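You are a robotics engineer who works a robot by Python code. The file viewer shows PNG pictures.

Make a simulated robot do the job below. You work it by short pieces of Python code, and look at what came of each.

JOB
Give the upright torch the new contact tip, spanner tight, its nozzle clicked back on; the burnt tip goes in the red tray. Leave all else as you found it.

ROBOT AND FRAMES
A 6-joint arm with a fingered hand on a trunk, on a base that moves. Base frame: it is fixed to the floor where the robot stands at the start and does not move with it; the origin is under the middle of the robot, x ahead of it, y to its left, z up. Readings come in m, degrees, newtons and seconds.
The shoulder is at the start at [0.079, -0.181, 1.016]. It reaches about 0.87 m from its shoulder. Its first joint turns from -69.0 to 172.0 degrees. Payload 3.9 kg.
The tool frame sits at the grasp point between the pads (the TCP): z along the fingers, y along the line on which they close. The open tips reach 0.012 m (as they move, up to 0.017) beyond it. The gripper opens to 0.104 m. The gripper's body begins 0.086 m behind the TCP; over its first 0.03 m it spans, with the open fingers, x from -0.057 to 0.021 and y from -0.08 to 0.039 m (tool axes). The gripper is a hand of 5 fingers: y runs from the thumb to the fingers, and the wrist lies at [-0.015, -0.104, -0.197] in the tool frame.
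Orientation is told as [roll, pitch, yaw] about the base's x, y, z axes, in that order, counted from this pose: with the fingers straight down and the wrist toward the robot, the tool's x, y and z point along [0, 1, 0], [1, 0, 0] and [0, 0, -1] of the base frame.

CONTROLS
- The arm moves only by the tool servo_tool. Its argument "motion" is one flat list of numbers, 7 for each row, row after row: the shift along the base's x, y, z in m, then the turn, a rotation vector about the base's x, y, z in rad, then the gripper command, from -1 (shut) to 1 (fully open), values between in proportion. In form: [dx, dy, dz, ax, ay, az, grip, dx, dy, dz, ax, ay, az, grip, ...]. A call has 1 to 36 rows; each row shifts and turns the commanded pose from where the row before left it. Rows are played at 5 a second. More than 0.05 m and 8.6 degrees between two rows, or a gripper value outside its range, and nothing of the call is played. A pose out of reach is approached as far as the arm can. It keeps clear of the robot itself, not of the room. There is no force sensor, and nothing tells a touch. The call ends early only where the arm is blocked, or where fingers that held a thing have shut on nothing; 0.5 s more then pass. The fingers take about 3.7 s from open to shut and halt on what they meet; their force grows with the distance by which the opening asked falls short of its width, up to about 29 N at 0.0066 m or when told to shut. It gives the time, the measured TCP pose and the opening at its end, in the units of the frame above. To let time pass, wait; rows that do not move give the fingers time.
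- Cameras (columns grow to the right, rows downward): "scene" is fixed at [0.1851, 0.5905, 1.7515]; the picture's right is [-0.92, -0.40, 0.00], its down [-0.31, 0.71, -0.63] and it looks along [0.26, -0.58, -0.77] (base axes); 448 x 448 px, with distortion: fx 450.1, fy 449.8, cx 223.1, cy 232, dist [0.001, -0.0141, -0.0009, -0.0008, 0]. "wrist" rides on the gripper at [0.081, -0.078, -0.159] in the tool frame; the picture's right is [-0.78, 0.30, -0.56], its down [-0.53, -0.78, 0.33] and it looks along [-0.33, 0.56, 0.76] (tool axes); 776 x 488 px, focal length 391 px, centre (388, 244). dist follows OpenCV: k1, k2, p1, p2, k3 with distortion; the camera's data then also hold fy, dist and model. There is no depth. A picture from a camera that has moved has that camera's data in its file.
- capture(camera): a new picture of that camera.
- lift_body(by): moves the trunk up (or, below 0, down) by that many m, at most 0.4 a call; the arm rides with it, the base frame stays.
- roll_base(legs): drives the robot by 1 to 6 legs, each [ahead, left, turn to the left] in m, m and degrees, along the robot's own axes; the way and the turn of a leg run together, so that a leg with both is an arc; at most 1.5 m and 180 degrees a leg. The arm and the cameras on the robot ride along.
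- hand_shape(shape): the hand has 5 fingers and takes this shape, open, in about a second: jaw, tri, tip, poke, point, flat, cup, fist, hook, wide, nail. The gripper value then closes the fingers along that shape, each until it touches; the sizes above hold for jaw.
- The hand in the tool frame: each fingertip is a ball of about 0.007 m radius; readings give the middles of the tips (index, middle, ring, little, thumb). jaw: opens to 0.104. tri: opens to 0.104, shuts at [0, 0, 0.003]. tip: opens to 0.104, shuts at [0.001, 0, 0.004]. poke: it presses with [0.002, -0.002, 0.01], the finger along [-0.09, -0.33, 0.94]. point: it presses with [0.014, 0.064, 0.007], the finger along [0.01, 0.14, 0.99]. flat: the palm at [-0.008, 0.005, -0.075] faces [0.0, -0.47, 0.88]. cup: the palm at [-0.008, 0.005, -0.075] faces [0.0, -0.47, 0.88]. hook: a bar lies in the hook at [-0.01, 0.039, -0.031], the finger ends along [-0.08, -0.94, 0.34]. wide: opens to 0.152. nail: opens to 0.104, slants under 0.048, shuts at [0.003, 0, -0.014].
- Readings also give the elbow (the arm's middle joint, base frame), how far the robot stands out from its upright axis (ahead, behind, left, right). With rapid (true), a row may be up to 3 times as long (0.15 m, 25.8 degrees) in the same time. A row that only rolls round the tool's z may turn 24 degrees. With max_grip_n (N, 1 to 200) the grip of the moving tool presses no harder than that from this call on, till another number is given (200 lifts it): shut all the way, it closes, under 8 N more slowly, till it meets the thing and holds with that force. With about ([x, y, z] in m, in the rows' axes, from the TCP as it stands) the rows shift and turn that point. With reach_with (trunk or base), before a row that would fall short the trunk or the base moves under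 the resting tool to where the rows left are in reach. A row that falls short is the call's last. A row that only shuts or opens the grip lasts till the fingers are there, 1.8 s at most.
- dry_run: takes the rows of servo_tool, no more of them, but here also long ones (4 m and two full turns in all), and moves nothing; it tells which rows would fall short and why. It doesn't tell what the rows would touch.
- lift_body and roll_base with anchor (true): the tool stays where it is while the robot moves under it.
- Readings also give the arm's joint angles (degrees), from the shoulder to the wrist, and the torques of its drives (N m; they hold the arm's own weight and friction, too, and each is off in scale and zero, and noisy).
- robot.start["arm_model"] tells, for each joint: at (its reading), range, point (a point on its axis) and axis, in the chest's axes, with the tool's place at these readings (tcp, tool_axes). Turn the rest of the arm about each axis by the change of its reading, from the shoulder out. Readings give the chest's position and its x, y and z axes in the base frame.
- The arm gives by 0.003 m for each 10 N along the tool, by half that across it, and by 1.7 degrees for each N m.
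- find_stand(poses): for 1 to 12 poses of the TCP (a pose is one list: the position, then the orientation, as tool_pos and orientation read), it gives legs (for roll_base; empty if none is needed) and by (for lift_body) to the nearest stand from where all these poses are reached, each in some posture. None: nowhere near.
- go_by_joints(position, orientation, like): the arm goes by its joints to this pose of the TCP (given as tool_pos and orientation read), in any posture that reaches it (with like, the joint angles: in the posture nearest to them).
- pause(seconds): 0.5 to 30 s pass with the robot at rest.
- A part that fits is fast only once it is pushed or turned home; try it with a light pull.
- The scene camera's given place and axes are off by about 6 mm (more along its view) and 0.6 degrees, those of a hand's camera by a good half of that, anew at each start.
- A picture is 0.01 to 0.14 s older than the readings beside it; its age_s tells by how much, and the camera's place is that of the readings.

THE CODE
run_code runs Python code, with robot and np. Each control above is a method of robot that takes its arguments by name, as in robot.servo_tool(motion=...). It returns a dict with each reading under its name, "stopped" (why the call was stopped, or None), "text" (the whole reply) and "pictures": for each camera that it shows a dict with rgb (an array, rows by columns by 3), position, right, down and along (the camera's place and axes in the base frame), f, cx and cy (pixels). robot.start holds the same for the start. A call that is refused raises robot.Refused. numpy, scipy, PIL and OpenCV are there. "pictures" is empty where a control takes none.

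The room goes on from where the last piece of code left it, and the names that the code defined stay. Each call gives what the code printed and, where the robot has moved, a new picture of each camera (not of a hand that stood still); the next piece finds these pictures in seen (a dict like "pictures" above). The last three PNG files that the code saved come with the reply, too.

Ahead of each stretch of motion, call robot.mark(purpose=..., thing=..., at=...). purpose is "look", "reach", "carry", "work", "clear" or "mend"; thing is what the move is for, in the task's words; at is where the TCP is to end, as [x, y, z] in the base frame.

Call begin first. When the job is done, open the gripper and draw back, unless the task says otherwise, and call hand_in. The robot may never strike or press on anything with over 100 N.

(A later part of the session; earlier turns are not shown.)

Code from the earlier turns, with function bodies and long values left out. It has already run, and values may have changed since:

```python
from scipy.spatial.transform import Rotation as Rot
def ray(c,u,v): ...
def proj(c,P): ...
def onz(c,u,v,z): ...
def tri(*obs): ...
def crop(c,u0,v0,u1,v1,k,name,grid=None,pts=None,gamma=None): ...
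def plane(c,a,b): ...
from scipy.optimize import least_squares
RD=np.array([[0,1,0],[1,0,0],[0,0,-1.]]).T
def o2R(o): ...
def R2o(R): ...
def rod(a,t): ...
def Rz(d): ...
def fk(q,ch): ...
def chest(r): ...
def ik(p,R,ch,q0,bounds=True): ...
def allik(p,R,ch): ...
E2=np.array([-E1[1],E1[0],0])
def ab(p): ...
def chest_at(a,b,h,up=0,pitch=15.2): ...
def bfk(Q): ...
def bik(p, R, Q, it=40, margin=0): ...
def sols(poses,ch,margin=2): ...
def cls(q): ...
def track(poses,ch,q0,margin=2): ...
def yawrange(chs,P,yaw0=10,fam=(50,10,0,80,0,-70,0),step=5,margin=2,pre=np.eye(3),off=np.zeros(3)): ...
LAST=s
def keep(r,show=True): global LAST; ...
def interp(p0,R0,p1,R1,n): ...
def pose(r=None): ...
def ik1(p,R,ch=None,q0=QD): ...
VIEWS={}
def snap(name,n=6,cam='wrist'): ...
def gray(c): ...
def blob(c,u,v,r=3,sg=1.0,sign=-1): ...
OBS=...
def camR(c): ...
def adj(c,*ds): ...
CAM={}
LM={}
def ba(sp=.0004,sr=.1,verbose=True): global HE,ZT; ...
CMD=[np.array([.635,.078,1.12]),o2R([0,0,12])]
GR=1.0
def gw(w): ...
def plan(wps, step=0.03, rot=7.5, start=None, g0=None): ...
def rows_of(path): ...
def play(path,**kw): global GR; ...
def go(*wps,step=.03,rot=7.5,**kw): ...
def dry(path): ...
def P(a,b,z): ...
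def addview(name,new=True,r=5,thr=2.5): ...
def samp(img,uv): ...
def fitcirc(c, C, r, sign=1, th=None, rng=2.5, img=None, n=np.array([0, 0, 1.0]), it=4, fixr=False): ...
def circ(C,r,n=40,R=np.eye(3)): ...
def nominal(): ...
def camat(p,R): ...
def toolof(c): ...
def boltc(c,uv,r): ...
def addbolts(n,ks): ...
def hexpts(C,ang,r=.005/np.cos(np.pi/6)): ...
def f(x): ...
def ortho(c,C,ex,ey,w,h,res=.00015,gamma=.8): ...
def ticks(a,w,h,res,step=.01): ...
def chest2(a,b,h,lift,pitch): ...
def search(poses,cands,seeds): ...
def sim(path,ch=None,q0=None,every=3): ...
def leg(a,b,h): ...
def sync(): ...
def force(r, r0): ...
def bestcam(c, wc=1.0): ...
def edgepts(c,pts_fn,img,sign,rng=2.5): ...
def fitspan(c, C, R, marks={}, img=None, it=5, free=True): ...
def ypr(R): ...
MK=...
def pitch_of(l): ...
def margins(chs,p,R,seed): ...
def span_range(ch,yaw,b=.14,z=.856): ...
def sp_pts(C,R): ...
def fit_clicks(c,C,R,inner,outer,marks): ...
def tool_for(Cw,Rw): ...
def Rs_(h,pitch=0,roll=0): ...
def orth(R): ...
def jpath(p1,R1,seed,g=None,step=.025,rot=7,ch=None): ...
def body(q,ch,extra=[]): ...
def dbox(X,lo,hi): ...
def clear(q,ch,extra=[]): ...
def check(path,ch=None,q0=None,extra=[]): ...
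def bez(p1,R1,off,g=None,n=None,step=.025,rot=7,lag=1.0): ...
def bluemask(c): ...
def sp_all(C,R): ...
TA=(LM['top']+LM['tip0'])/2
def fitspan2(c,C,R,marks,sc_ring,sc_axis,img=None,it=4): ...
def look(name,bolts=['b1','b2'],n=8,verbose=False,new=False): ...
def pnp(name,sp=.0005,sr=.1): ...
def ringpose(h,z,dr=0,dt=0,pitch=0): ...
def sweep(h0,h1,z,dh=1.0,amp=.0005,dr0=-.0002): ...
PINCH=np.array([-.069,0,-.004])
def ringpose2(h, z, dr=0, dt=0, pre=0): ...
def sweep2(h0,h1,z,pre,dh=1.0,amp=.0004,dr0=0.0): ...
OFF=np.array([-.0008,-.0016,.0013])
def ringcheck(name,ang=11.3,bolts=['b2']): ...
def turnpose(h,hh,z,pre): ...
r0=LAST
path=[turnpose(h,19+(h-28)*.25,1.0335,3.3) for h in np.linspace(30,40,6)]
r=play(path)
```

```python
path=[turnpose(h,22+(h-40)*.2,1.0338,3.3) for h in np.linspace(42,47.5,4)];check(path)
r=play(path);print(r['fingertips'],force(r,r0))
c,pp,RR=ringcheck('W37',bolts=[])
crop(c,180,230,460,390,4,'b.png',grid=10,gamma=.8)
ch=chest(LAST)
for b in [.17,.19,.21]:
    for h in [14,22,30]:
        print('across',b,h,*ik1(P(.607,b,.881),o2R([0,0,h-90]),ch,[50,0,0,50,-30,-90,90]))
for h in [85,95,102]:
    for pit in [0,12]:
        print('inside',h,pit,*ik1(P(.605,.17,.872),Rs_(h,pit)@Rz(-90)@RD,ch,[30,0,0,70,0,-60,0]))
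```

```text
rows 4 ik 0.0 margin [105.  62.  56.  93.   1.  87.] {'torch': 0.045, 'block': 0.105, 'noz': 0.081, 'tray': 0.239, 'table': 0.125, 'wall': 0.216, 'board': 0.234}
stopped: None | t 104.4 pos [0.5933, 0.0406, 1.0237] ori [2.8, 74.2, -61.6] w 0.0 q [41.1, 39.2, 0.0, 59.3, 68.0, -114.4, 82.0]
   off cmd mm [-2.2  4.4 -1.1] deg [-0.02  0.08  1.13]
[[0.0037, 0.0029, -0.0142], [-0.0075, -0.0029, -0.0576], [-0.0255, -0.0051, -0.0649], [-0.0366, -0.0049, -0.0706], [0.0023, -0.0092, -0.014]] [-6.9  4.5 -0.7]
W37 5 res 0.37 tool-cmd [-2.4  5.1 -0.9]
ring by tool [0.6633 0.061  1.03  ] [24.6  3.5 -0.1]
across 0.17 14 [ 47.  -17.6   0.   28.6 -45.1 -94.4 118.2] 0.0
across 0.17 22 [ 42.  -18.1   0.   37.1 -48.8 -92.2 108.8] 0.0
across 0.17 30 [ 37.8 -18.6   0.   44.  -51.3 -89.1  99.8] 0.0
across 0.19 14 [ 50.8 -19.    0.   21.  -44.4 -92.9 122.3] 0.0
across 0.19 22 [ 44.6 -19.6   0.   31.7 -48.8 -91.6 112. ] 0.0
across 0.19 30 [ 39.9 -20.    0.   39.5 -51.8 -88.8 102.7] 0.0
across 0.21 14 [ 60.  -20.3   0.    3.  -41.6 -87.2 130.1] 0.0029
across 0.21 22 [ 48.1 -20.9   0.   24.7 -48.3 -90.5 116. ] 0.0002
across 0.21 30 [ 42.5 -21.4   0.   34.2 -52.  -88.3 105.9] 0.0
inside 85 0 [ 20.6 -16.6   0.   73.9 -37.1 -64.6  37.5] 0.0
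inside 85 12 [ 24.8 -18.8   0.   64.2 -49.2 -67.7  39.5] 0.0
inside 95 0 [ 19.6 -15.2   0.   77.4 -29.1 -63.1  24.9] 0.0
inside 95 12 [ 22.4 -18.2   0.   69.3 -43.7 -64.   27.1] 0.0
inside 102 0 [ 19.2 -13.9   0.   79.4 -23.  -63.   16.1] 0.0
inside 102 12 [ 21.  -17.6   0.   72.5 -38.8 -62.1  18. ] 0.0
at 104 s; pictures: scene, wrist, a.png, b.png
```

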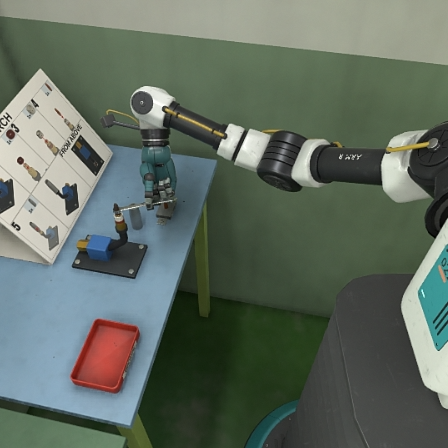

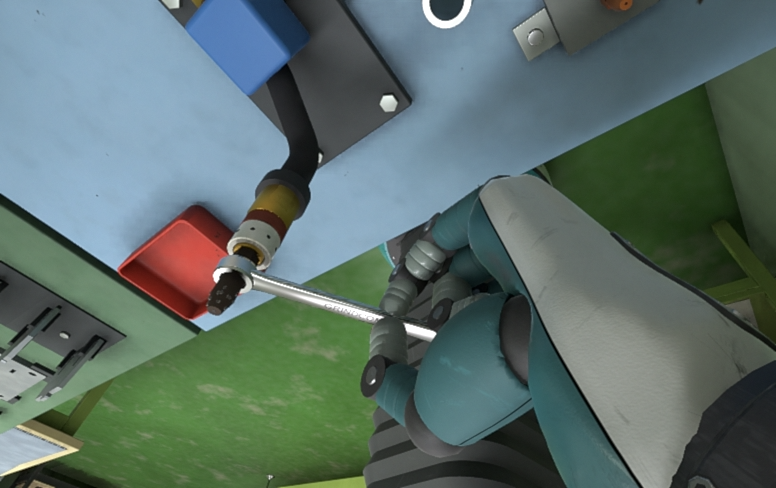

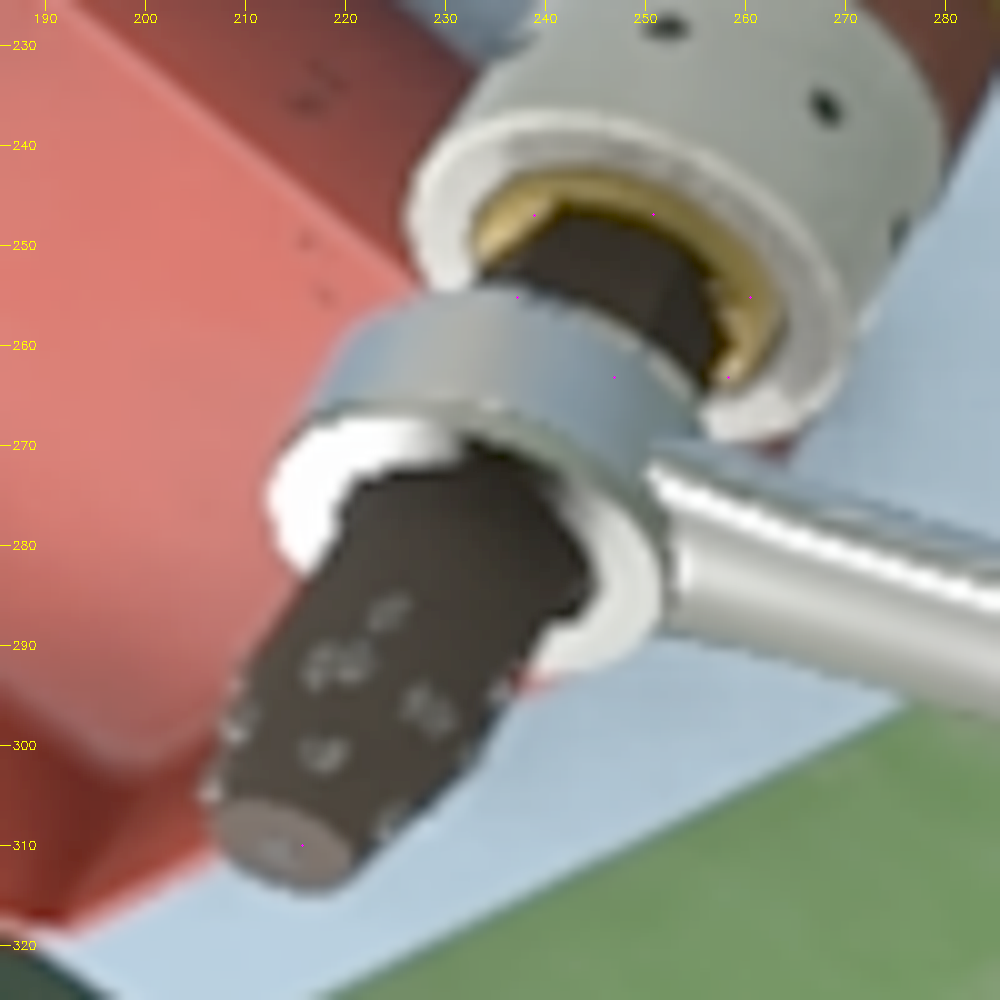

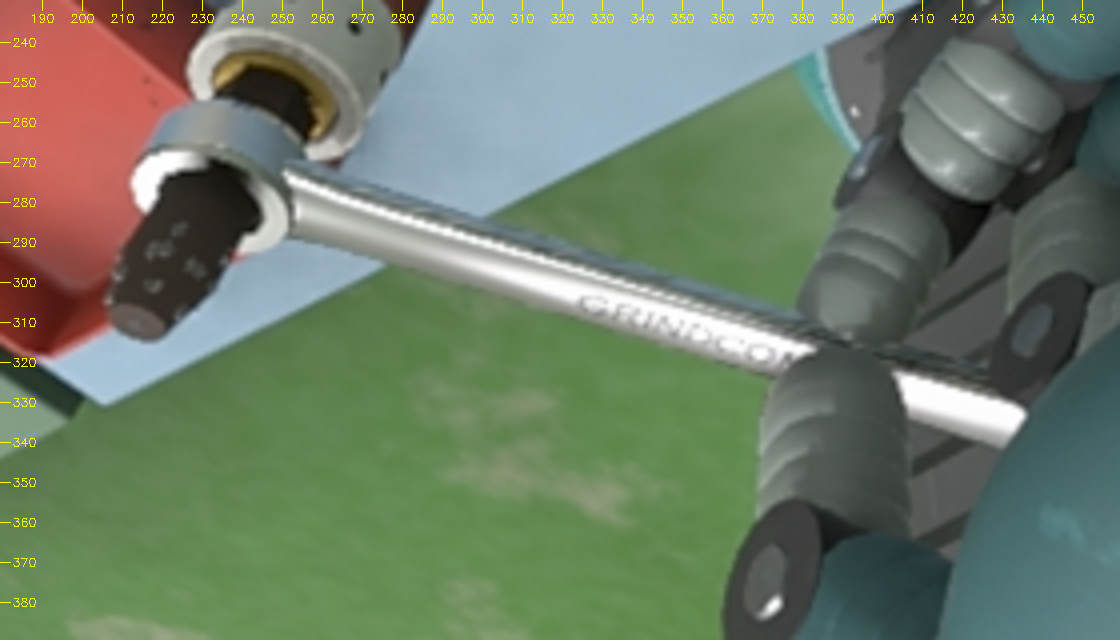

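```python
hs=np.degrees(np.arctan2(*(TA-onz(c,328.5,305.5,1.031))[1::-1]));print('spanner heading',hs)
p_rel,R_rel=pp+OFF+[-.001,.001,0],RR.copy()
Sdir=Rs_(hs)[:,0]
pG=np.array([TA[0],TA[1],1.058])-Sdir*.083;RG_=o2R([0,0,hs-90])
save=list(CMD)
back=p_rel+Rs_(hs)@[-.002,-.006,0]
for off in [[0,0,0],P(.01,0,0),P(0,0,-.008),P(.01,-.005,-.008)]:
    CMD[0],CMD[1]=p_rel,R_rel
    path=bez(pG,RG_,off,g=gw(.07),rot=7);check(path)
CMD[0],CMD[1]=p_rel,R_rel
path=bez(pG,RG_,[0,0,0],g=gw(.07),rot=7);sim(path,every=1)
for a,b,g in path: print([ (b.T@(np.array([TA[0],TA[1],1.028])-Sdir*d-a)*1e3).round(0) for d in (.07,.12)])
CMD[0],CMD[1]=save
```

```text
spanner heading 38.648373025864785
rows 11 ik 0.1753 margin [ 95.  37.  46. 100.   1.  87.] {'torch': 0.027, 'block': 0.108, 'noz': 0.088, 'tray': 0.242, 'table': 0.133, 'wall': 0.239, 'board': 0.248}
rows 11 ik 0.1497 margin [ 95.  37.  46. 101.   1.  88.] {'torch': 0.022, 'block': 0.106, 'noz': 0.086, 'tray': 0.242, 'table': 0.133, 'wall': 0.239, 'board': 0.245}
rows 11 ik 0.1493 margin [ 95.  37.  46. 100.   1.  87.] {'torch': 0.031, 'block': 0.107, 'noz': 0.086, 'tray': 0.241, 'table': 0.131, 'wall': 0.239, 'board': 0.247}
rows 11 ik 0.1173 margin [ 95.  37.  46. 102.   1.  89.] {'torch': 0.03, 'block': 0.106, 'noz': 0.084, 'tray': 0.242, 'table': 0.131, 'wall': 0.237, 'board': 0.244}
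0 [  39.   39.   67.   64. -114.   84.] 0.02 el [ 0.3  -0.14  1.15]
1 [  37.   39.   73.   59. -114.   85.] 0.039 el [ 0.3  -0.14  1.15]
2 [  36.   37.   79.   53. -114.   85.] 0.068 el [ 0.3  -0.13  1.14]
3 [  35.   36.   83.   45. -114.   85.] 0.103 el [ 0.29 -0.13  1.13]
4 [  34.   33.   87.   37. -114.   83.] 0.139 el [ 0.29 -0.11  1.12]
5 [  34.   31.   91.   27. -114.   80.] 0.166 el [ 0.29 -0.1   1.11]
6 [  33.   27.   93.   17. -114.   75.] 0.175 el [ 0.29 -0.08  1.1 ]
7 [  32.   24.   95.    6. -114.   71.] 0.157 el [ 0.29 -0.07  1.1 ]
8 [  31.   20.   96.   -5. -114.   66.] 0.109 el [ 0.29 -0.05  1.09]
9 [  30.   17.   97.  -15. -114.   61.] 0.037 el [ 0.28 -0.03  1.08]
10 [  29.   14.   98.  -24. -112.   58.] 0.0 el [ 0.27 -0.01  1.07]
[array([ 2.,  2., -5.]), array([-47.,   5., -15.])]
[array([ 3.,  5., -3.]), array([-46.,   8., -11.])]
[array([4., 8., 0.]), array([-45.,  11.,  -7.])]
[array([5., 9., 4.]), array([-45.,  13.,  -3.])]
[array([ 6., 10.,  8.]), array([-44.,  13.,   2.])]
[array([ 7., 10., 12.]), array([-43.,  13.,   7.])]
[array([ 8., 10., 16.]), array([-42.,  12.,  12.])]
[array([ 9.,  9., 20.]), array([-41.,  11.,  17.])]
[array([10.,  6., 23.]), array([-40.,   8.,  22.])]
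[array([11.,  4., 27.]), array([-39.,   4.,  26.])]
[array([13., -0., 30.]), array([-37.,  -0.,  30.])]
at 104 s; pictures: none, as the robot has not moved
```

```python
def bez(p1,R1,off=(0,0,0),g=None,step=.025,rot=7,lag=1.0,roff=(0,0,0),start=None,rlag=1.0):
    g=GR if g is None else g;p0,R0=start or CMD;p1=np.array(p1,float);rv=Rot.from_matrix(R1@R0.T).as_rotvec()
    for n in range(2,90):
        path=[(p0+(p1-p0)*t**lag+4*t*(1-t)*np.array(off),(Rot.from_rotvec(4*t*(1-t)*np.radians(roff))*Rot.from_rotvec(rv*t**rlag)).as_matrix()@R0,g) for t in np.arange(0,n+1)/n]
        if max(np.linalg.norm(a[0]-b[0]) for a,b in zip(path,path[1:]))<step and max(np.degrees(Rot.from_matrix(a[1]@b[1].T).magnitude()) for a,b in zip(path,path[1:]))<rot: return path[1:]
hs=40;Sdir=Rs_(hs)[:,0]
pG=np.array([TA[0],TA[1],1.058])-Sdir*.083;RG_=o2R([0,0,hs-90])
p_rel=pp+OFF+[-.0015,.0015,0];R_rel=RR.copy()
path=[(p_rel,R_rel,-1.0),(p_rel,R_rel,gw(.05))]+bez(pG,RG_,Rs_(hs)@[0,-.008,-.006],g=gw(.09),roff=-14*E2,start=(p_rel,R_rel))
check(path)
for a,b,g in path: print([ (b.T@(np.array([TA[0],TA[1],1.026])-Sdir*d-a)*1e3).round(0) for d in (.07,.10,.13)])
dry(path)
```

```text
rows 18 ik 0.0122 margin [87. 37. 39. 96.  1. 84.] {'torch': 0.043, 'block': 0.104, 'noz': 0.084, 'tray': 0.239, 'table': 0.125, 'wall': 0.222, 'board': 0.235}
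[array([ 2.,  2., -9.]), array([-27.,   3., -16.]), array([-56.,   5., -23.])]
[array([ 2.,  2., -9.]), array([-27.,   3., -16.]), array([-56.,   5., -23.])]
[array([ 2.,  2., -6.]), array([-27.,   3., -13.]), array([-56.,   3., -20.])]
[array([ 2.,  3., -3.]), array([-27.,   2., -10.]), array([-56.,   2., -18.])]
[array([ 2.,  3., -0.]), array([-27.,   2.,  -8.]), array([-55.,   0., -16.])]
[array([3., 3., 2.]), array([-26.,   1.,  -6.]), array([-55.,  -0., -14.])]
[array([3., 3., 5.]), array([-26.,   1.,  -4.]), array([-55.,  -1., -12.])]
[array([3., 3., 7.]), array([-26.,   1.,  -2.]), array([-55.,  -1., -10.])]
[array([3., 2., 9.]), array([-26.,   1.,   0.]), array([-54.,  -1.,  -8.])]
[array([ 3.,  2., 11.]), array([-26.,   1.,   3.]), array([-54.,  -1.,  -6.])]
[array([ 3.,  2., 14.]), array([-25.,   1.,   6.]), array([-54.,  -0.,  -3.])]
[array([ 4.,  2., 16.]), array([-25.,   1.,   8.]), array([-54.,   0.,   1.])]
[array([ 5.,  1., 19.]), array([-25.,   1.,  12.]), array([-54.,   0.,   5.])]
[array([ 6.,  1., 21.]), array([-24.,   1.,  15.]), array([-53.,   1.,   9.])]
[array([ 7.,  1., 24.]), array([-23.,   1.,  19.]), array([-52.,   1.,  14.])]
[array([ 8.,  0., 27.]), array([-21.,   1.,  23.]), array([-51.,   1.,  20.])]
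[array([10.,  0., 29.]), array([-20.,   0.,  27.]), array([-49.,   1.,  26.])]
[array([13., -0., 32.]), array([-17.,  -0.,  32.]), array([-47.,  -0.,  32.])]
every row is in reach
fingertips at the last pose, as now bent (base frame): [[0.592, 0.027, 1.071], [0.579, 0.024, 1.115], [0.565, 0.015, 1.122], [0.555, 0.007, 1.127], [0.583, 0.035, 1.071]]
at 104 s; pictures: scene, wrist
```

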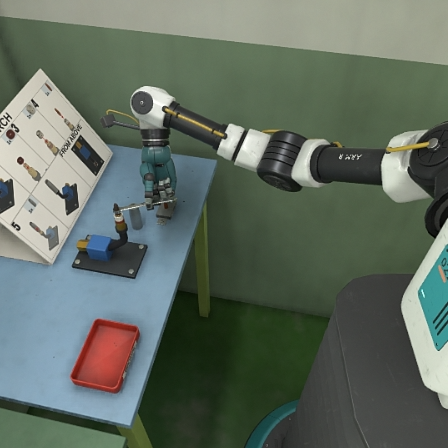

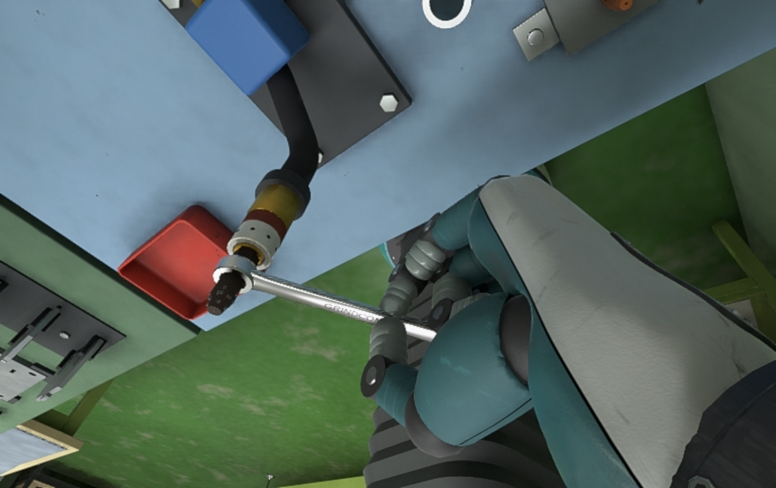

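```python
robot.mark(purpose='mend',thing='spanner',at=[float(pG[0]),float(pG[1]),1.027])
r=play(path);print(r['fingertips'])
if not r['stopped']: r=keep(robot.hand_shape(shape='tri'))
c,pp,RR=look('W38');S38=snap('tmp',10,cam='scene')
crop(c,170,200,450,430,4,'a.png',grid=10,gamma=.7)
crop(S38,105,180,185,235,14,'b.png',grid=10,gamma=.8)
```

```text
stopped: None | t 109.2 pos [0.5877, 0.027, 1.0569] ori [0.1, 0.2, -50.2] w 0.0887 q [28.6, 13.8, 0.0, 98.6, -23.8, -111.5, 56.9]
   off cmd mm [ 1.2  1.  -1.1] deg [ 0.22  0.05 -0.2 ]
[[-0.0007, 0.0518, 0.004], [-0.0094, -0.0031, -0.0466], [-0.0245, -0.0068, -0.0549], [-0.0359, -0.0076, -0.0622], [-0.0001, -0.0534, 0.0021]]
stopped: None | t 110.1 pos [0.5873, 0.0279, 1.0562] ori [0.1, 0.2, -50.1] w 0.0951 q [28.6, 13.7, 0.0, 98.5, -23.8, -111.4, 57.0]
W38 8 res 0.36 tool-cmd [ 1.2  2.1 -1.7]
at 114 s; pictures: scene, wrist, a.png, b.png
```

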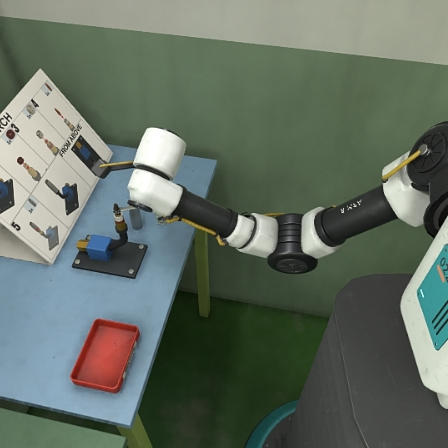

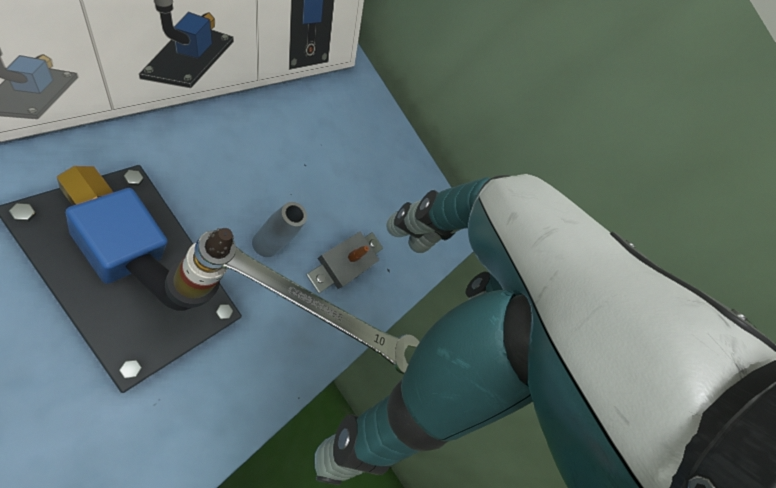

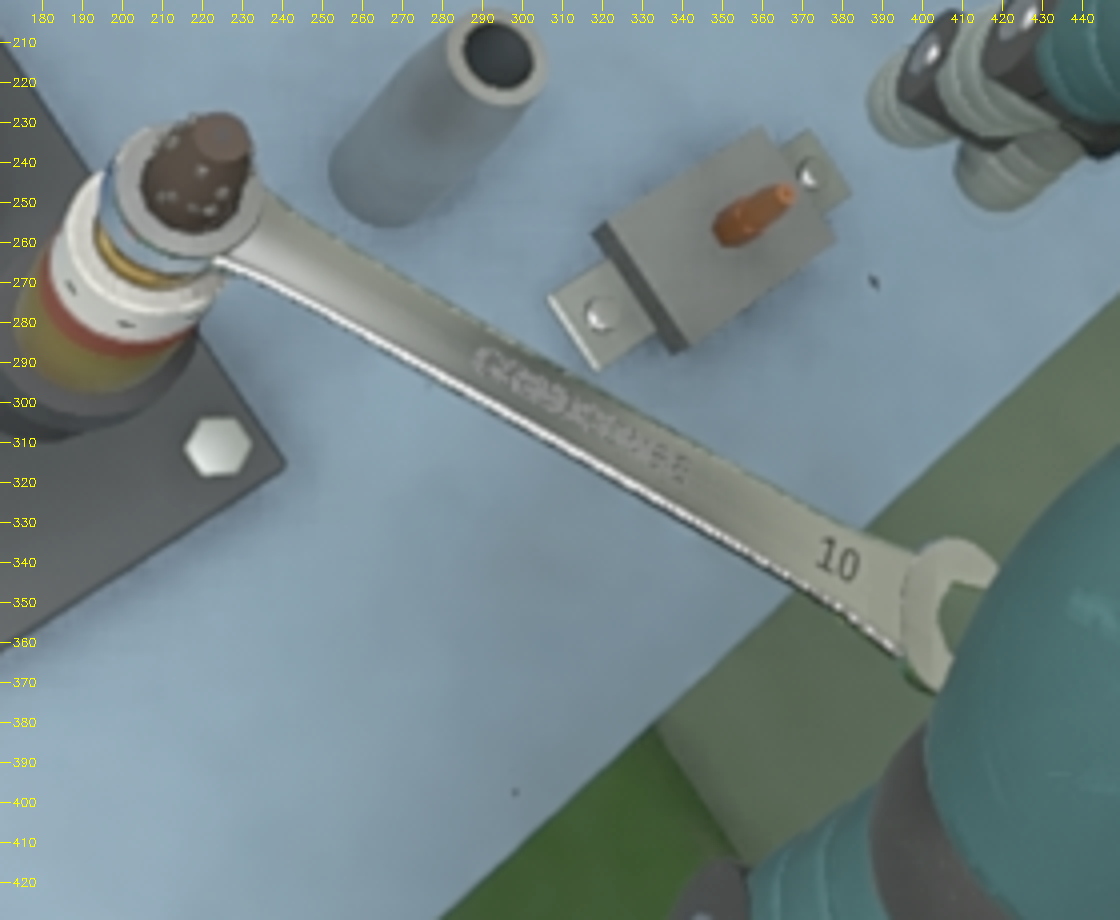

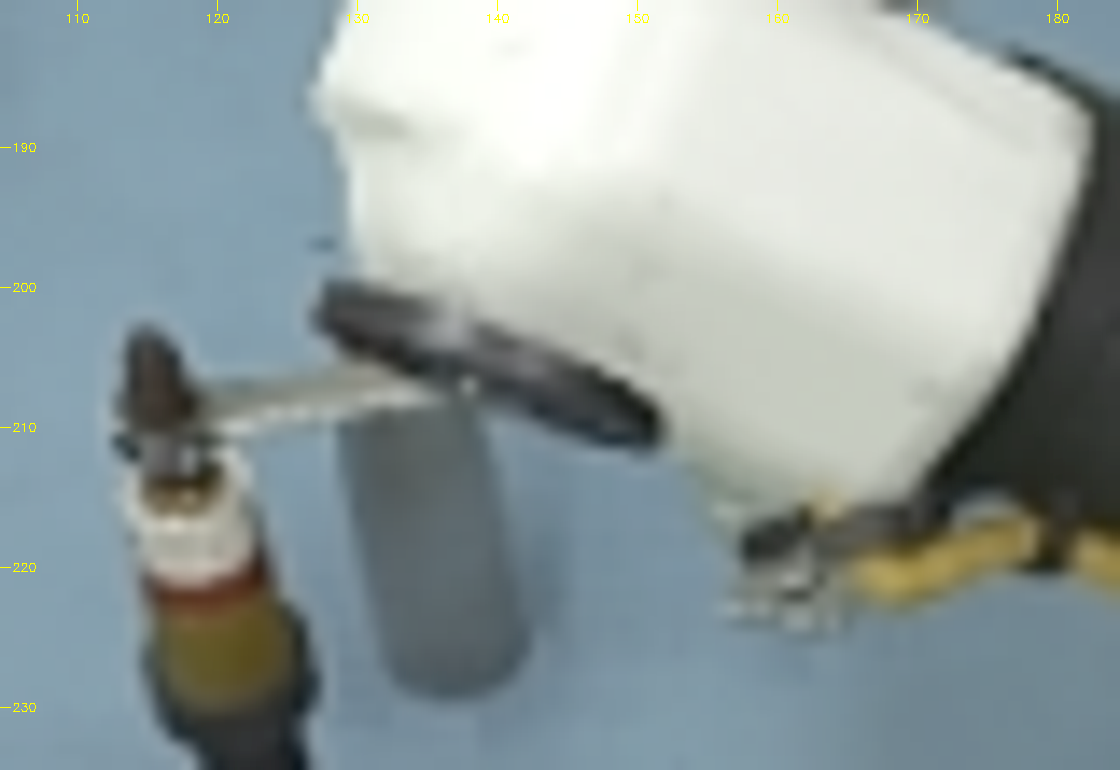

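```python
def f(x):
    C=np.array([TA[0],TA[1],x[0]]);R=Rs_(x[1],x[2]);cs=CAM['S']
    a=proj(cs,C+R@[0,0,-.004]);b=proj(cs,C+R@[-.12,0,-.004]);n=np.array([a[1]-b[1],b[0]-a[0]]);n/=np.linalg.norm(n)
    return np.r_[proj(c,C)-[216.3,246.3]+x[3:5],proj(c,C+R@MK['G'])-[292,290]+x[3:5],proj(c,C+R@MK['ten'])-[379,339.5]+x[3:5],proj(c,LM['tip0'])-[224.5,233.6]+x[3:5],(np.array([[122,208.4],[128,207.3]])-a)@n]
o=least_squares(f,[1.035,40,-5,0,0],x_scale=[.001,1,1,1,1]);print(o.x,o.fun.round(2))
Cs=np.array([TA[0],TA[1],o.x[0]]);Rsp=Rs_(o.x[1],o.x[2]);gp=Cs+Rsp@[-.078,0,-.0045];print(gp,RR.T@(gp-pp))
OBS['W38']['new']=(365.5,247.8);OBS['W2']['new']=(393.2,466.5);OBS['W1']['new']=(283.2,217)
crop(VIEWS['W37'],590,0,660,40,14,'a.png',grid=10,gamma=.7);crop(c,340,235,380,270,24,'b.png',grid=10,gamma=.7)
```

```text
[ 1.0384 42.6053 -5.07   -1.3931  1.2442] [ 0.36 -0.26 -0.48 -0.05  0.21 -0.04 -0.09  0.35 -0.38 -0.41]
[0.5931 0.0271 1.027 ] [0.0035 0.0044 0.0293]
at 114 s; pictures: a.png, b.png
```

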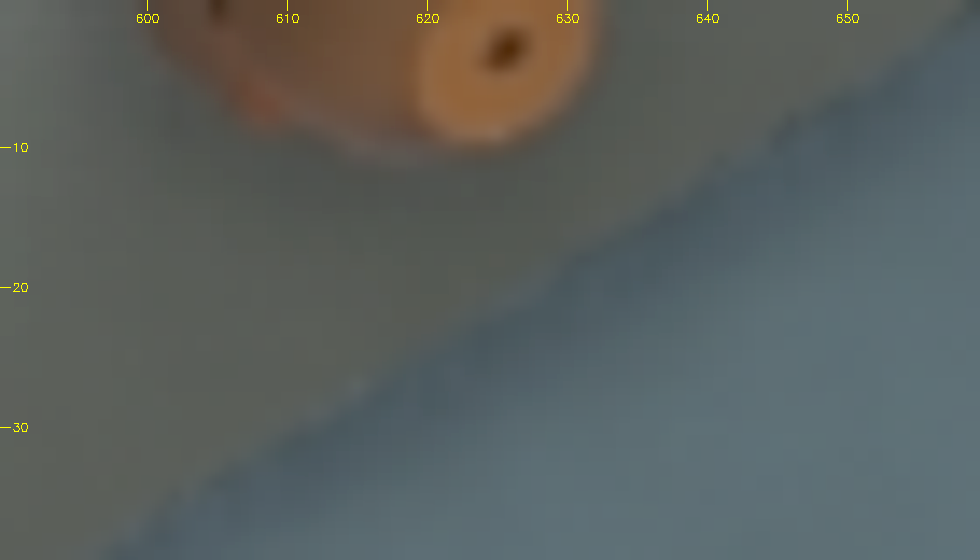

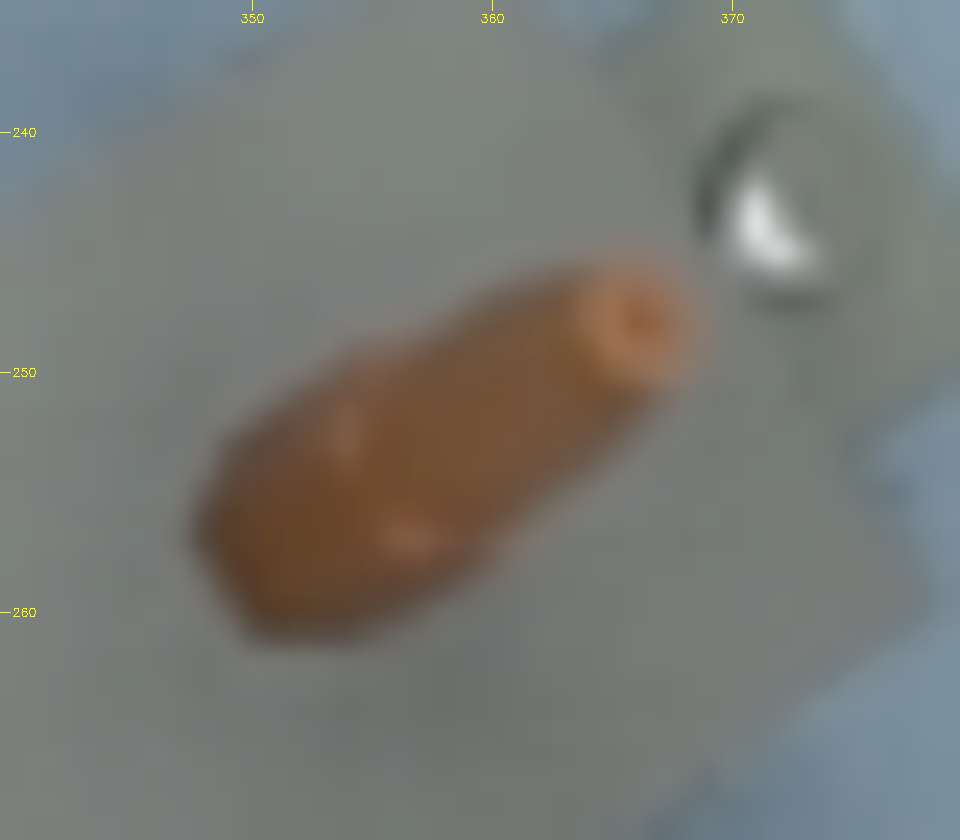

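```python
OBS['W38']['new']=(365.9,247.8);OBS['W37']['new']=(625.5,3.1)
CMD[0]=CMD[0]+[.0012,.0018,-.0015]
Rt=Rsp@Rz(-90)@RD;pt=gp-Rt@[0,-.0004,.003]
robot.mark(purpose='reach',thing='spanner',at=[float(x) for x in pt])
path=plan([(pt,Rt,gw(.02),.0018)]);check(path)
r=play(path);print(r['fingertips'])
c,pp,RR=look('W39');ft=np.array(r['fingertips'])[[0,1,4]]@RR.T+pp
crop(c,190,180,450,410,4,'a.png',grid=10,gamma=.7,pts=proj(c,np.r_[ft,sp_all(Cs,Rsp),[Cs+Rsp@MK['ten']]]))
```

```text
rows 16 ik 0.0002 margin [ 89.  37.  43. 141.   4. 110.] {'torch': 0.052, 'block': 0.136, 'noz': 0.132, 'tray': 0.249, 'table': 0.168, 'wall': 0.358, 'board': 0.288}
stopped: None | t 117.6 pos [0.5914, 0.0256, 1.0284] ori [5.2, 0.0, -47.5] w 0.0185 q [22.5, 16.1, 0.0, 101.6, -18.0, -104.5, 61.7]
   off cmd mm [-1.8 -1.  -1.6] deg [ 0.09 -0.1  -0.11]
[[0.0082, 0.0164, 0.0039], [-0.0087, 0.0166, 0.0039], [-0.0245, -0.0068, -0.0549], [-0.036, -0.0077, -0.0607], [0.0, -0.0185, 0.0032]]
W39 6 res 0.29 tool-cmd [-1.4 -0.8 -0.3]
at 118 s; pictures: scene, wrist, a.png
```

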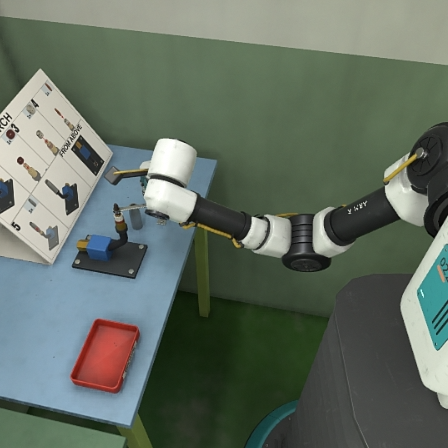

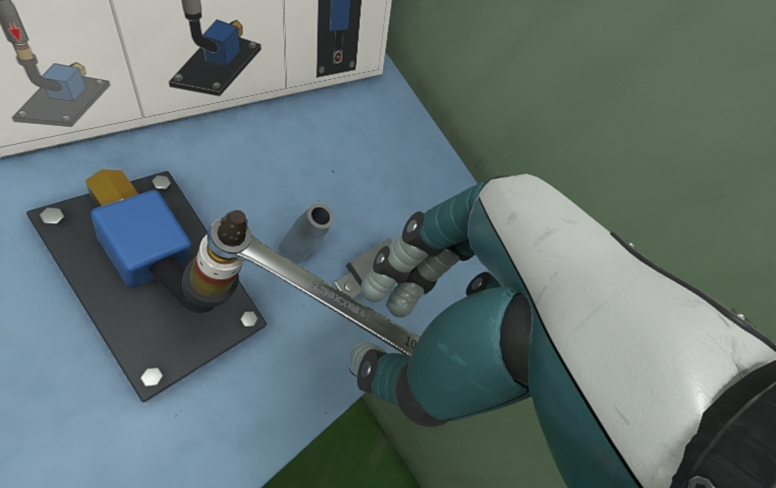

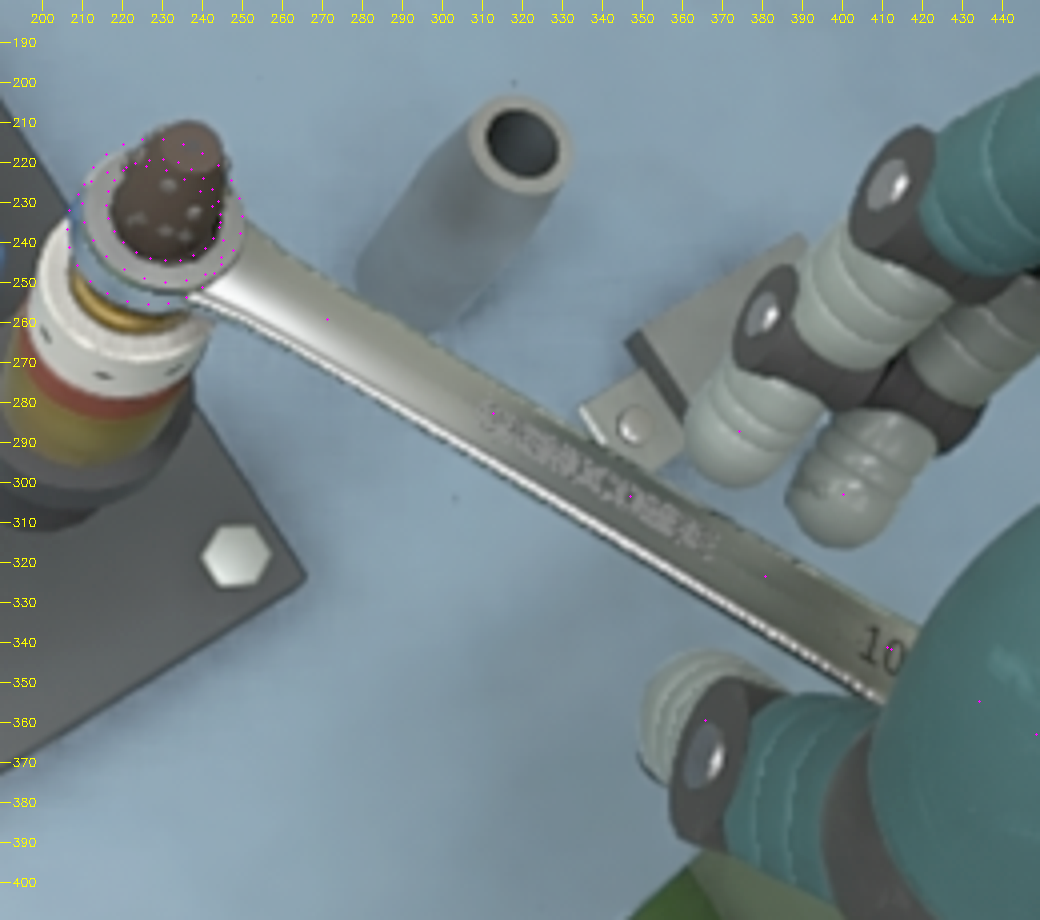

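```python
r0=LAST
CMD[0]=CMD[0]+[-.0008,-.0006,-.0004]
r=play([(CMD[0]+[0,0,.0004],CMD[1],GR),(CMD[0]+[0,0,.0004],CMD[1],-1.0),(CMD[0]+[0,0,.0004],CMD[1],-1.0)],max_grip_n=9);print(r['fingertips'],force(r,r0))
c,pp,RR=look('W40')
crop(c,190,180,450,410,4,'a.png',grid=10,gamma=.7,pts=proj(c,np.r_[sp_all(Cs,Rsp),[Cs+Rsp@MK['ten']]]))
```

```text
stopped: None | t 119.7 pos [0.5916, 0.026, 1.0284] ori [5.2, 0.0, -47.5] w 0.006 q [22.5, 16.0, 0.0, 101.6, -18.0, -104.5, 61.7]
   off cmd mm [-0.8  0.  -1.6] deg [ 0.09 -0.1  -0.11]
[[0.0094, 0.0091, 0.0044], [-0.0085, 0.0101, 0.0032], [-0.0244, -0.0057, -0.0637], [-0.0359, -0.0057, -0.0695], [-0.0002, -0.0121, 0.0031]] [ 0.4  0.8 -0. ]
W40 6 res 0.1 tool-cmd [-0.2  0.4 -0.4]
at 120 s; pictures: scene, wrist, a.png
```

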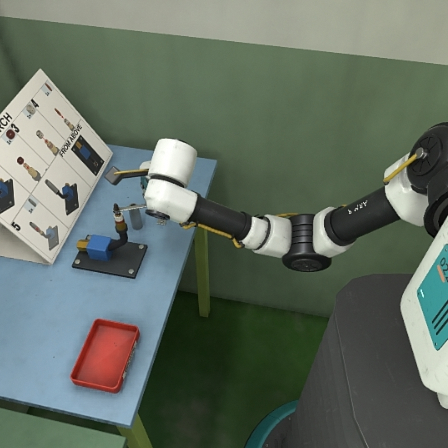

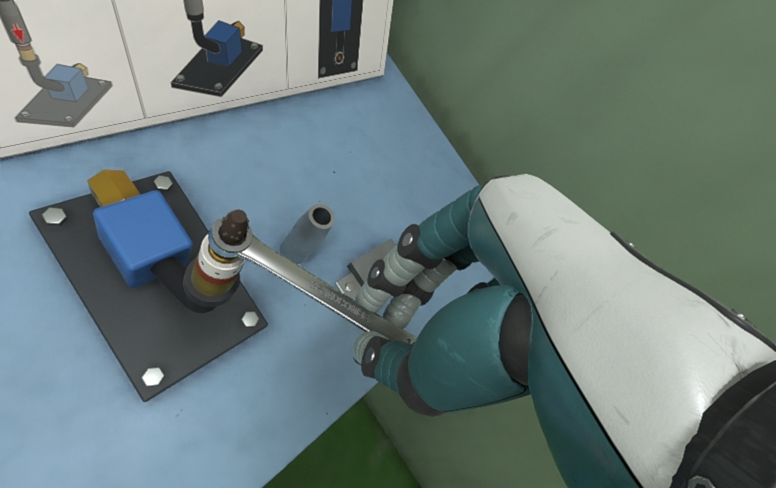

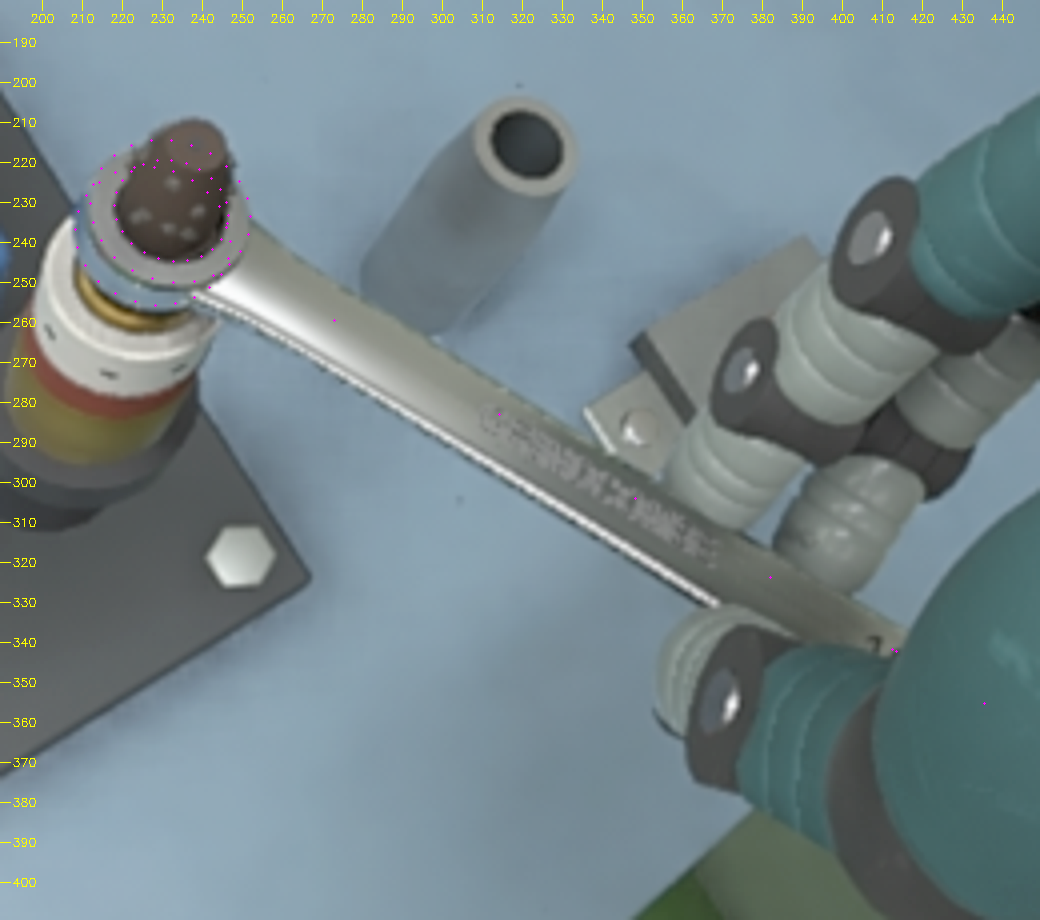

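```python
SPC=CMD[1].T@(Cs-pp);SPR=RR.T@Rsp;OFF=CMD[0]-pp;print(SPC,OFF)
def rp(h,z,pitch=0,g=-1.0,dr=0,dt=0): return (*tool_for(np.array([TA[0],TA[1],z])+OFF+Rs_(h)@[dr,dt,0],Rs_(h,pitch)),g)
path=[rp(43,1.038,-2.5),rp(44,1.0378,0)]+[rp(h,1.0375) for h in np.linspace(47,64,6)]
robot.mark(purpose='work',thing='burnt tip, with the spanner',at=[float(x) for x in path[-1][0]])
check(path);r=play(path);print(r['fingertips'],force(r,r0))
c,pp,RR=look('W41');crop(c,190,180,450,410,4,'a.png',grid=10,gamma=.7,pts=proj(c,sp_all(pp+RR@SPC,RR@SPR)))
if np.linalg.norm(force(r,r0))<3.5:
    path=[rp(62.5,z) for z in [1.039,1.042,1.046,1.051,1.057,1.064,1.072]]
    robot.mark(purpose='carry',thing='spanner',at=[float(x) for x in P(.6,.17,.88)])
    check(path);r=play(path);print(r['fingertips'],force(r,r0))
    c,pp,RR=look('W42');crop(c,190,180,450,410,4,'b.png',grid=10,gamma=.7,pts=proj(c,sp_all(pp+RR@SPC,RR@SPR)))
```

```text
[ 0.0789  0.0001 -0.0018] [ 0.0002 -0.0004  0.0004]
rows 8 ik 0.0 margin [ 88.  38.  43. 144.   9. 113.] {'torch': 0.053, 'block': 0.133, 'noz': 0.121, 'tray': 0.251, 'table': 0.171, 'wall': 0.331, 'board': 0.263}
stopped: None | t 121.8 pos [0.6154, 0.0076, 1.0347] ori [0.2, 0.2, -25.9] w 0.006 q [22.4, 24.4, 0.0, 101.5, -3.1, -98.4, 44.6]
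   off cmd mm [-0.2 -0.5 -1.2] deg [0.21 0.18 0.06]
[[0.0094, 0.0091, 0.0044], [-0.0085, 0.0101, 0.0032], [-0.0254, -0.0053, -0.0644], [-0.0378, -0.0069, -0.0701], [0.0012, -0.0122, 0.0032]] [-0.1  3.  -0.5]
W41 7 res 0.37 tool-cmd [-0.3  0.7 -0.1]
rows 7 ik 0.0002 margin [ 89.  47.  41. 160.  12. 126.] {'torch': 0.053, 'block': 0.134, 'noz': 0.123, 'tray': 0.273, 'table': 0.175, 'wall': 0.333, 'board': 0.266}
stopped: stopped in row 7: the held thing left the tool; the commanded pose is now the measured one | t 123.4 pos [0.6123, 0.0083, 1.0692] ori [0.1, 0.3, -27.7] w 0.0 q [26.2, 24.5, 0.0, 103.1, -3.7, -103.9, 43.9]
time: 123.4
tool_pos: [0.6123, 0.0083, 1.0692]
orientation: [0.1, 0.3, -27.7]
width: 0.0
shape: tri
fingertips: [[0.0091, 0.0023, 0.0039], [-0.0085, 0.004, 0.0037], [-0.0253, -0.0066, -0.056], [-0.0358, -0.0073, -0.062], [-0.0003, -0.0068, 0.0036]]
joint angles: [26.2, 24.5, 0.0, 103.1, -3.7, -103.9, 43.9]
joint torques: [13.55, 6.97, -0.1, 5.18, -1.05, 0.45, -0.03]
elbow: [0.2761, -0.0175, 1.0754]
joints allow a turn about the tool's z of: [40.0, -130.0]
trunk travel left (down, up): [-0.438, 0.02]
robot x, y, heading: [-0.0096, 0.2021, 24.1]
stands out: [0.53, 0.307, 0.292, 0.489]
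chest position: [-0.0333, 0.1893, 1.3347]
chest axes: [[0.9136, 0.4065, -0.0024], [-0.4065, 0.9136, 0.0031], [0.0035, -0.0018, 1.0]]
stopped in row 7: the held thing left the tool; the commanded pose is now the measured one
   off cmd mm [-1.5 -0.7 -1.2] deg [ 0.17  0.31 -0.24]
[[0.0091, 0.0023, 0.0039], [-0.0085, 0.004, 0.0037], [-0.0253, -0.0066, -0.056], [-0.0358, -0.0073, -0.062], [-0.0003, -0.0068, 0.0036]] [-0.6  1.1  1. ]
W42 8 res 0.49 tool-cmd [-0.3 -0.9 -2.1]
at 123 s; pictures: scene, wrist, a.png, b.png
```

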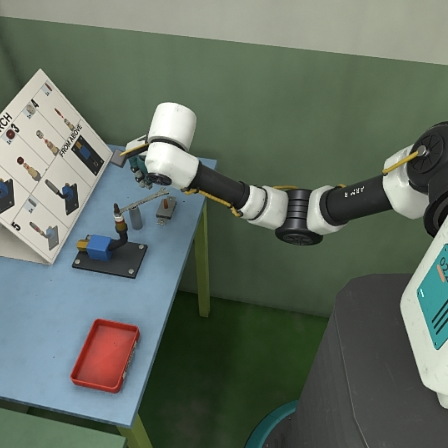

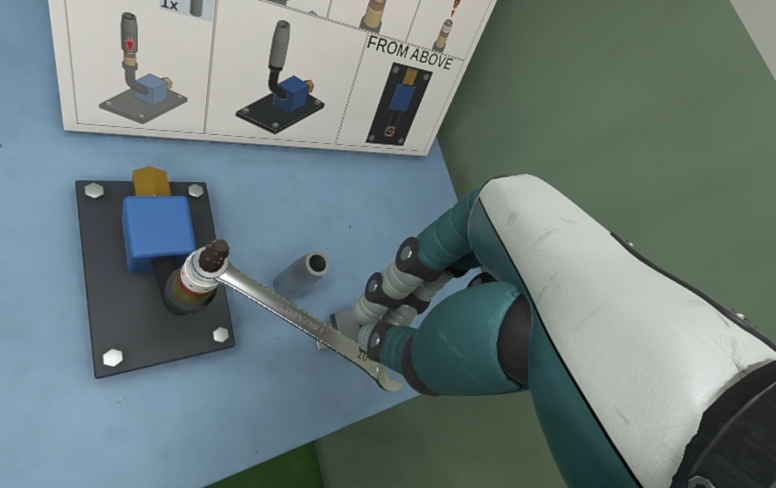

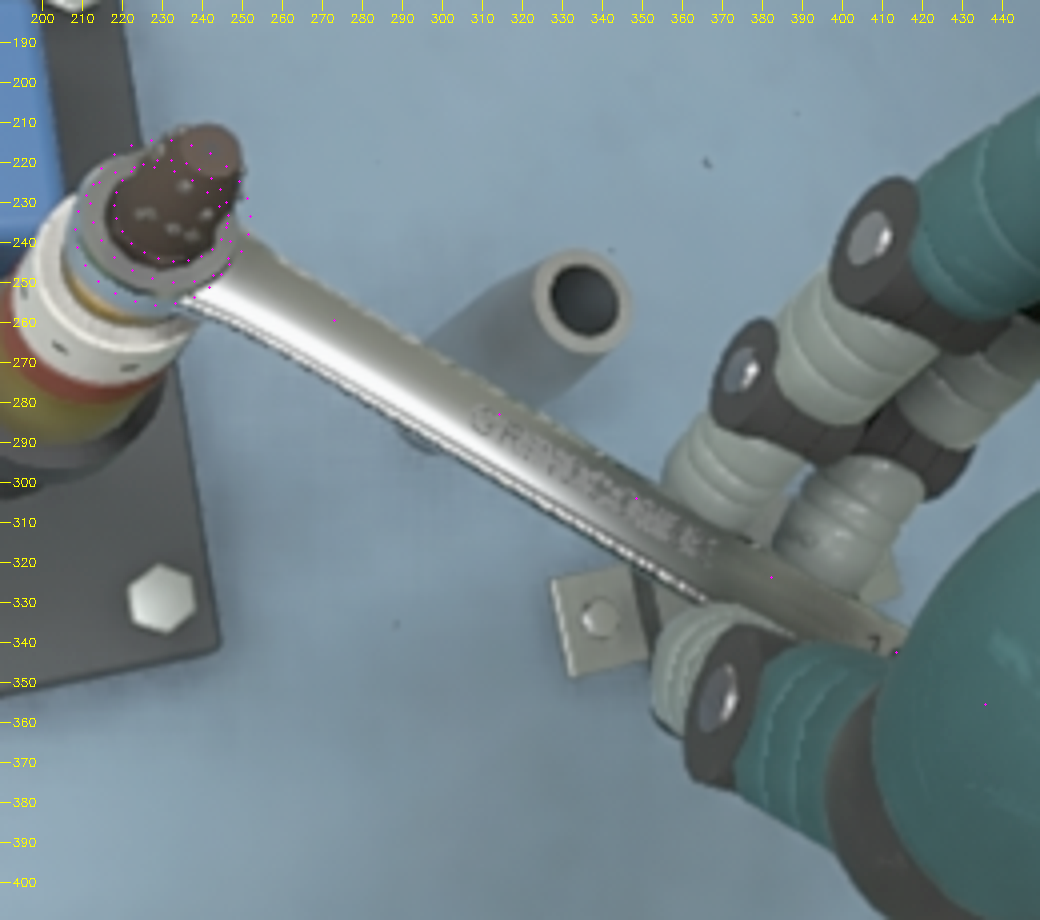

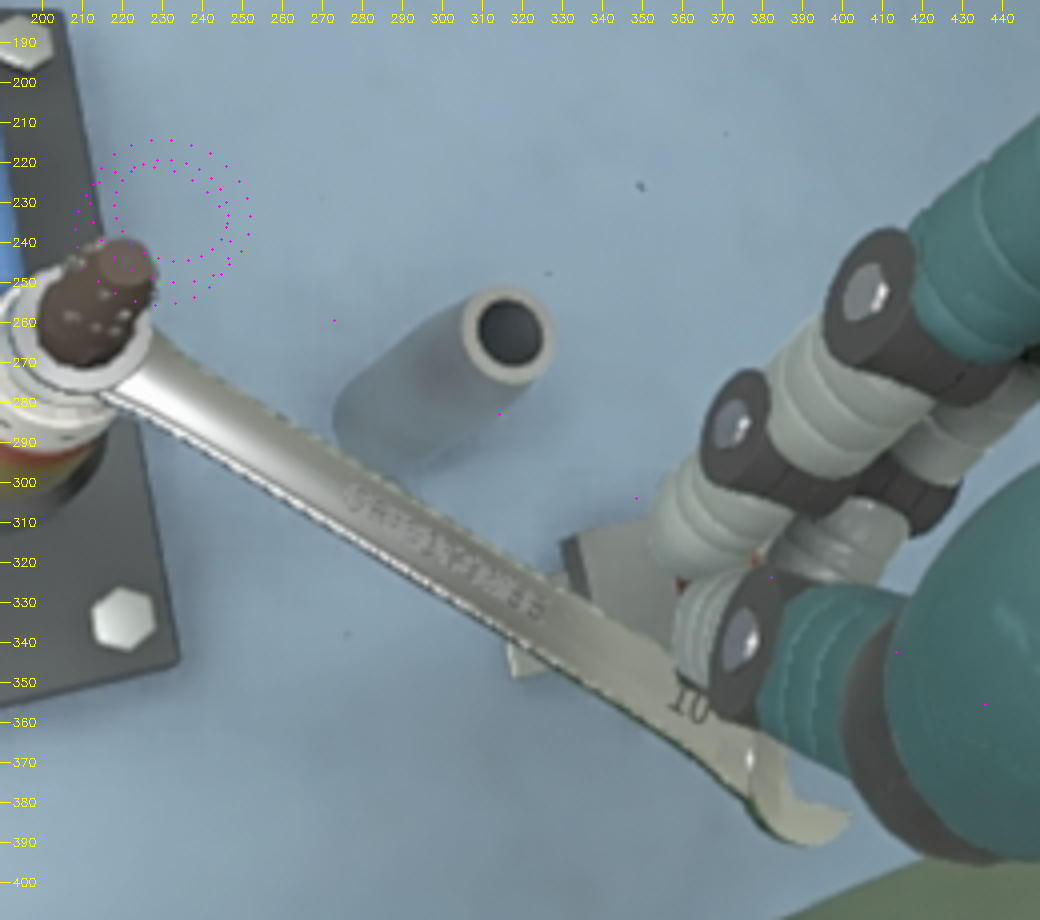

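```python
CMD[0],CMD[1]=pp.copy(),RR.copy()
S42=snap('tmp',10,cam='scene')
crop(S42,105,175,185,230,14,'b.png',grid=10,gamma=.8)
crop(c,175,230,255,310,12,'a.png',grid=10,gamma=.7)
```

```text
at 123 s; pictures: b.png, a.png
```

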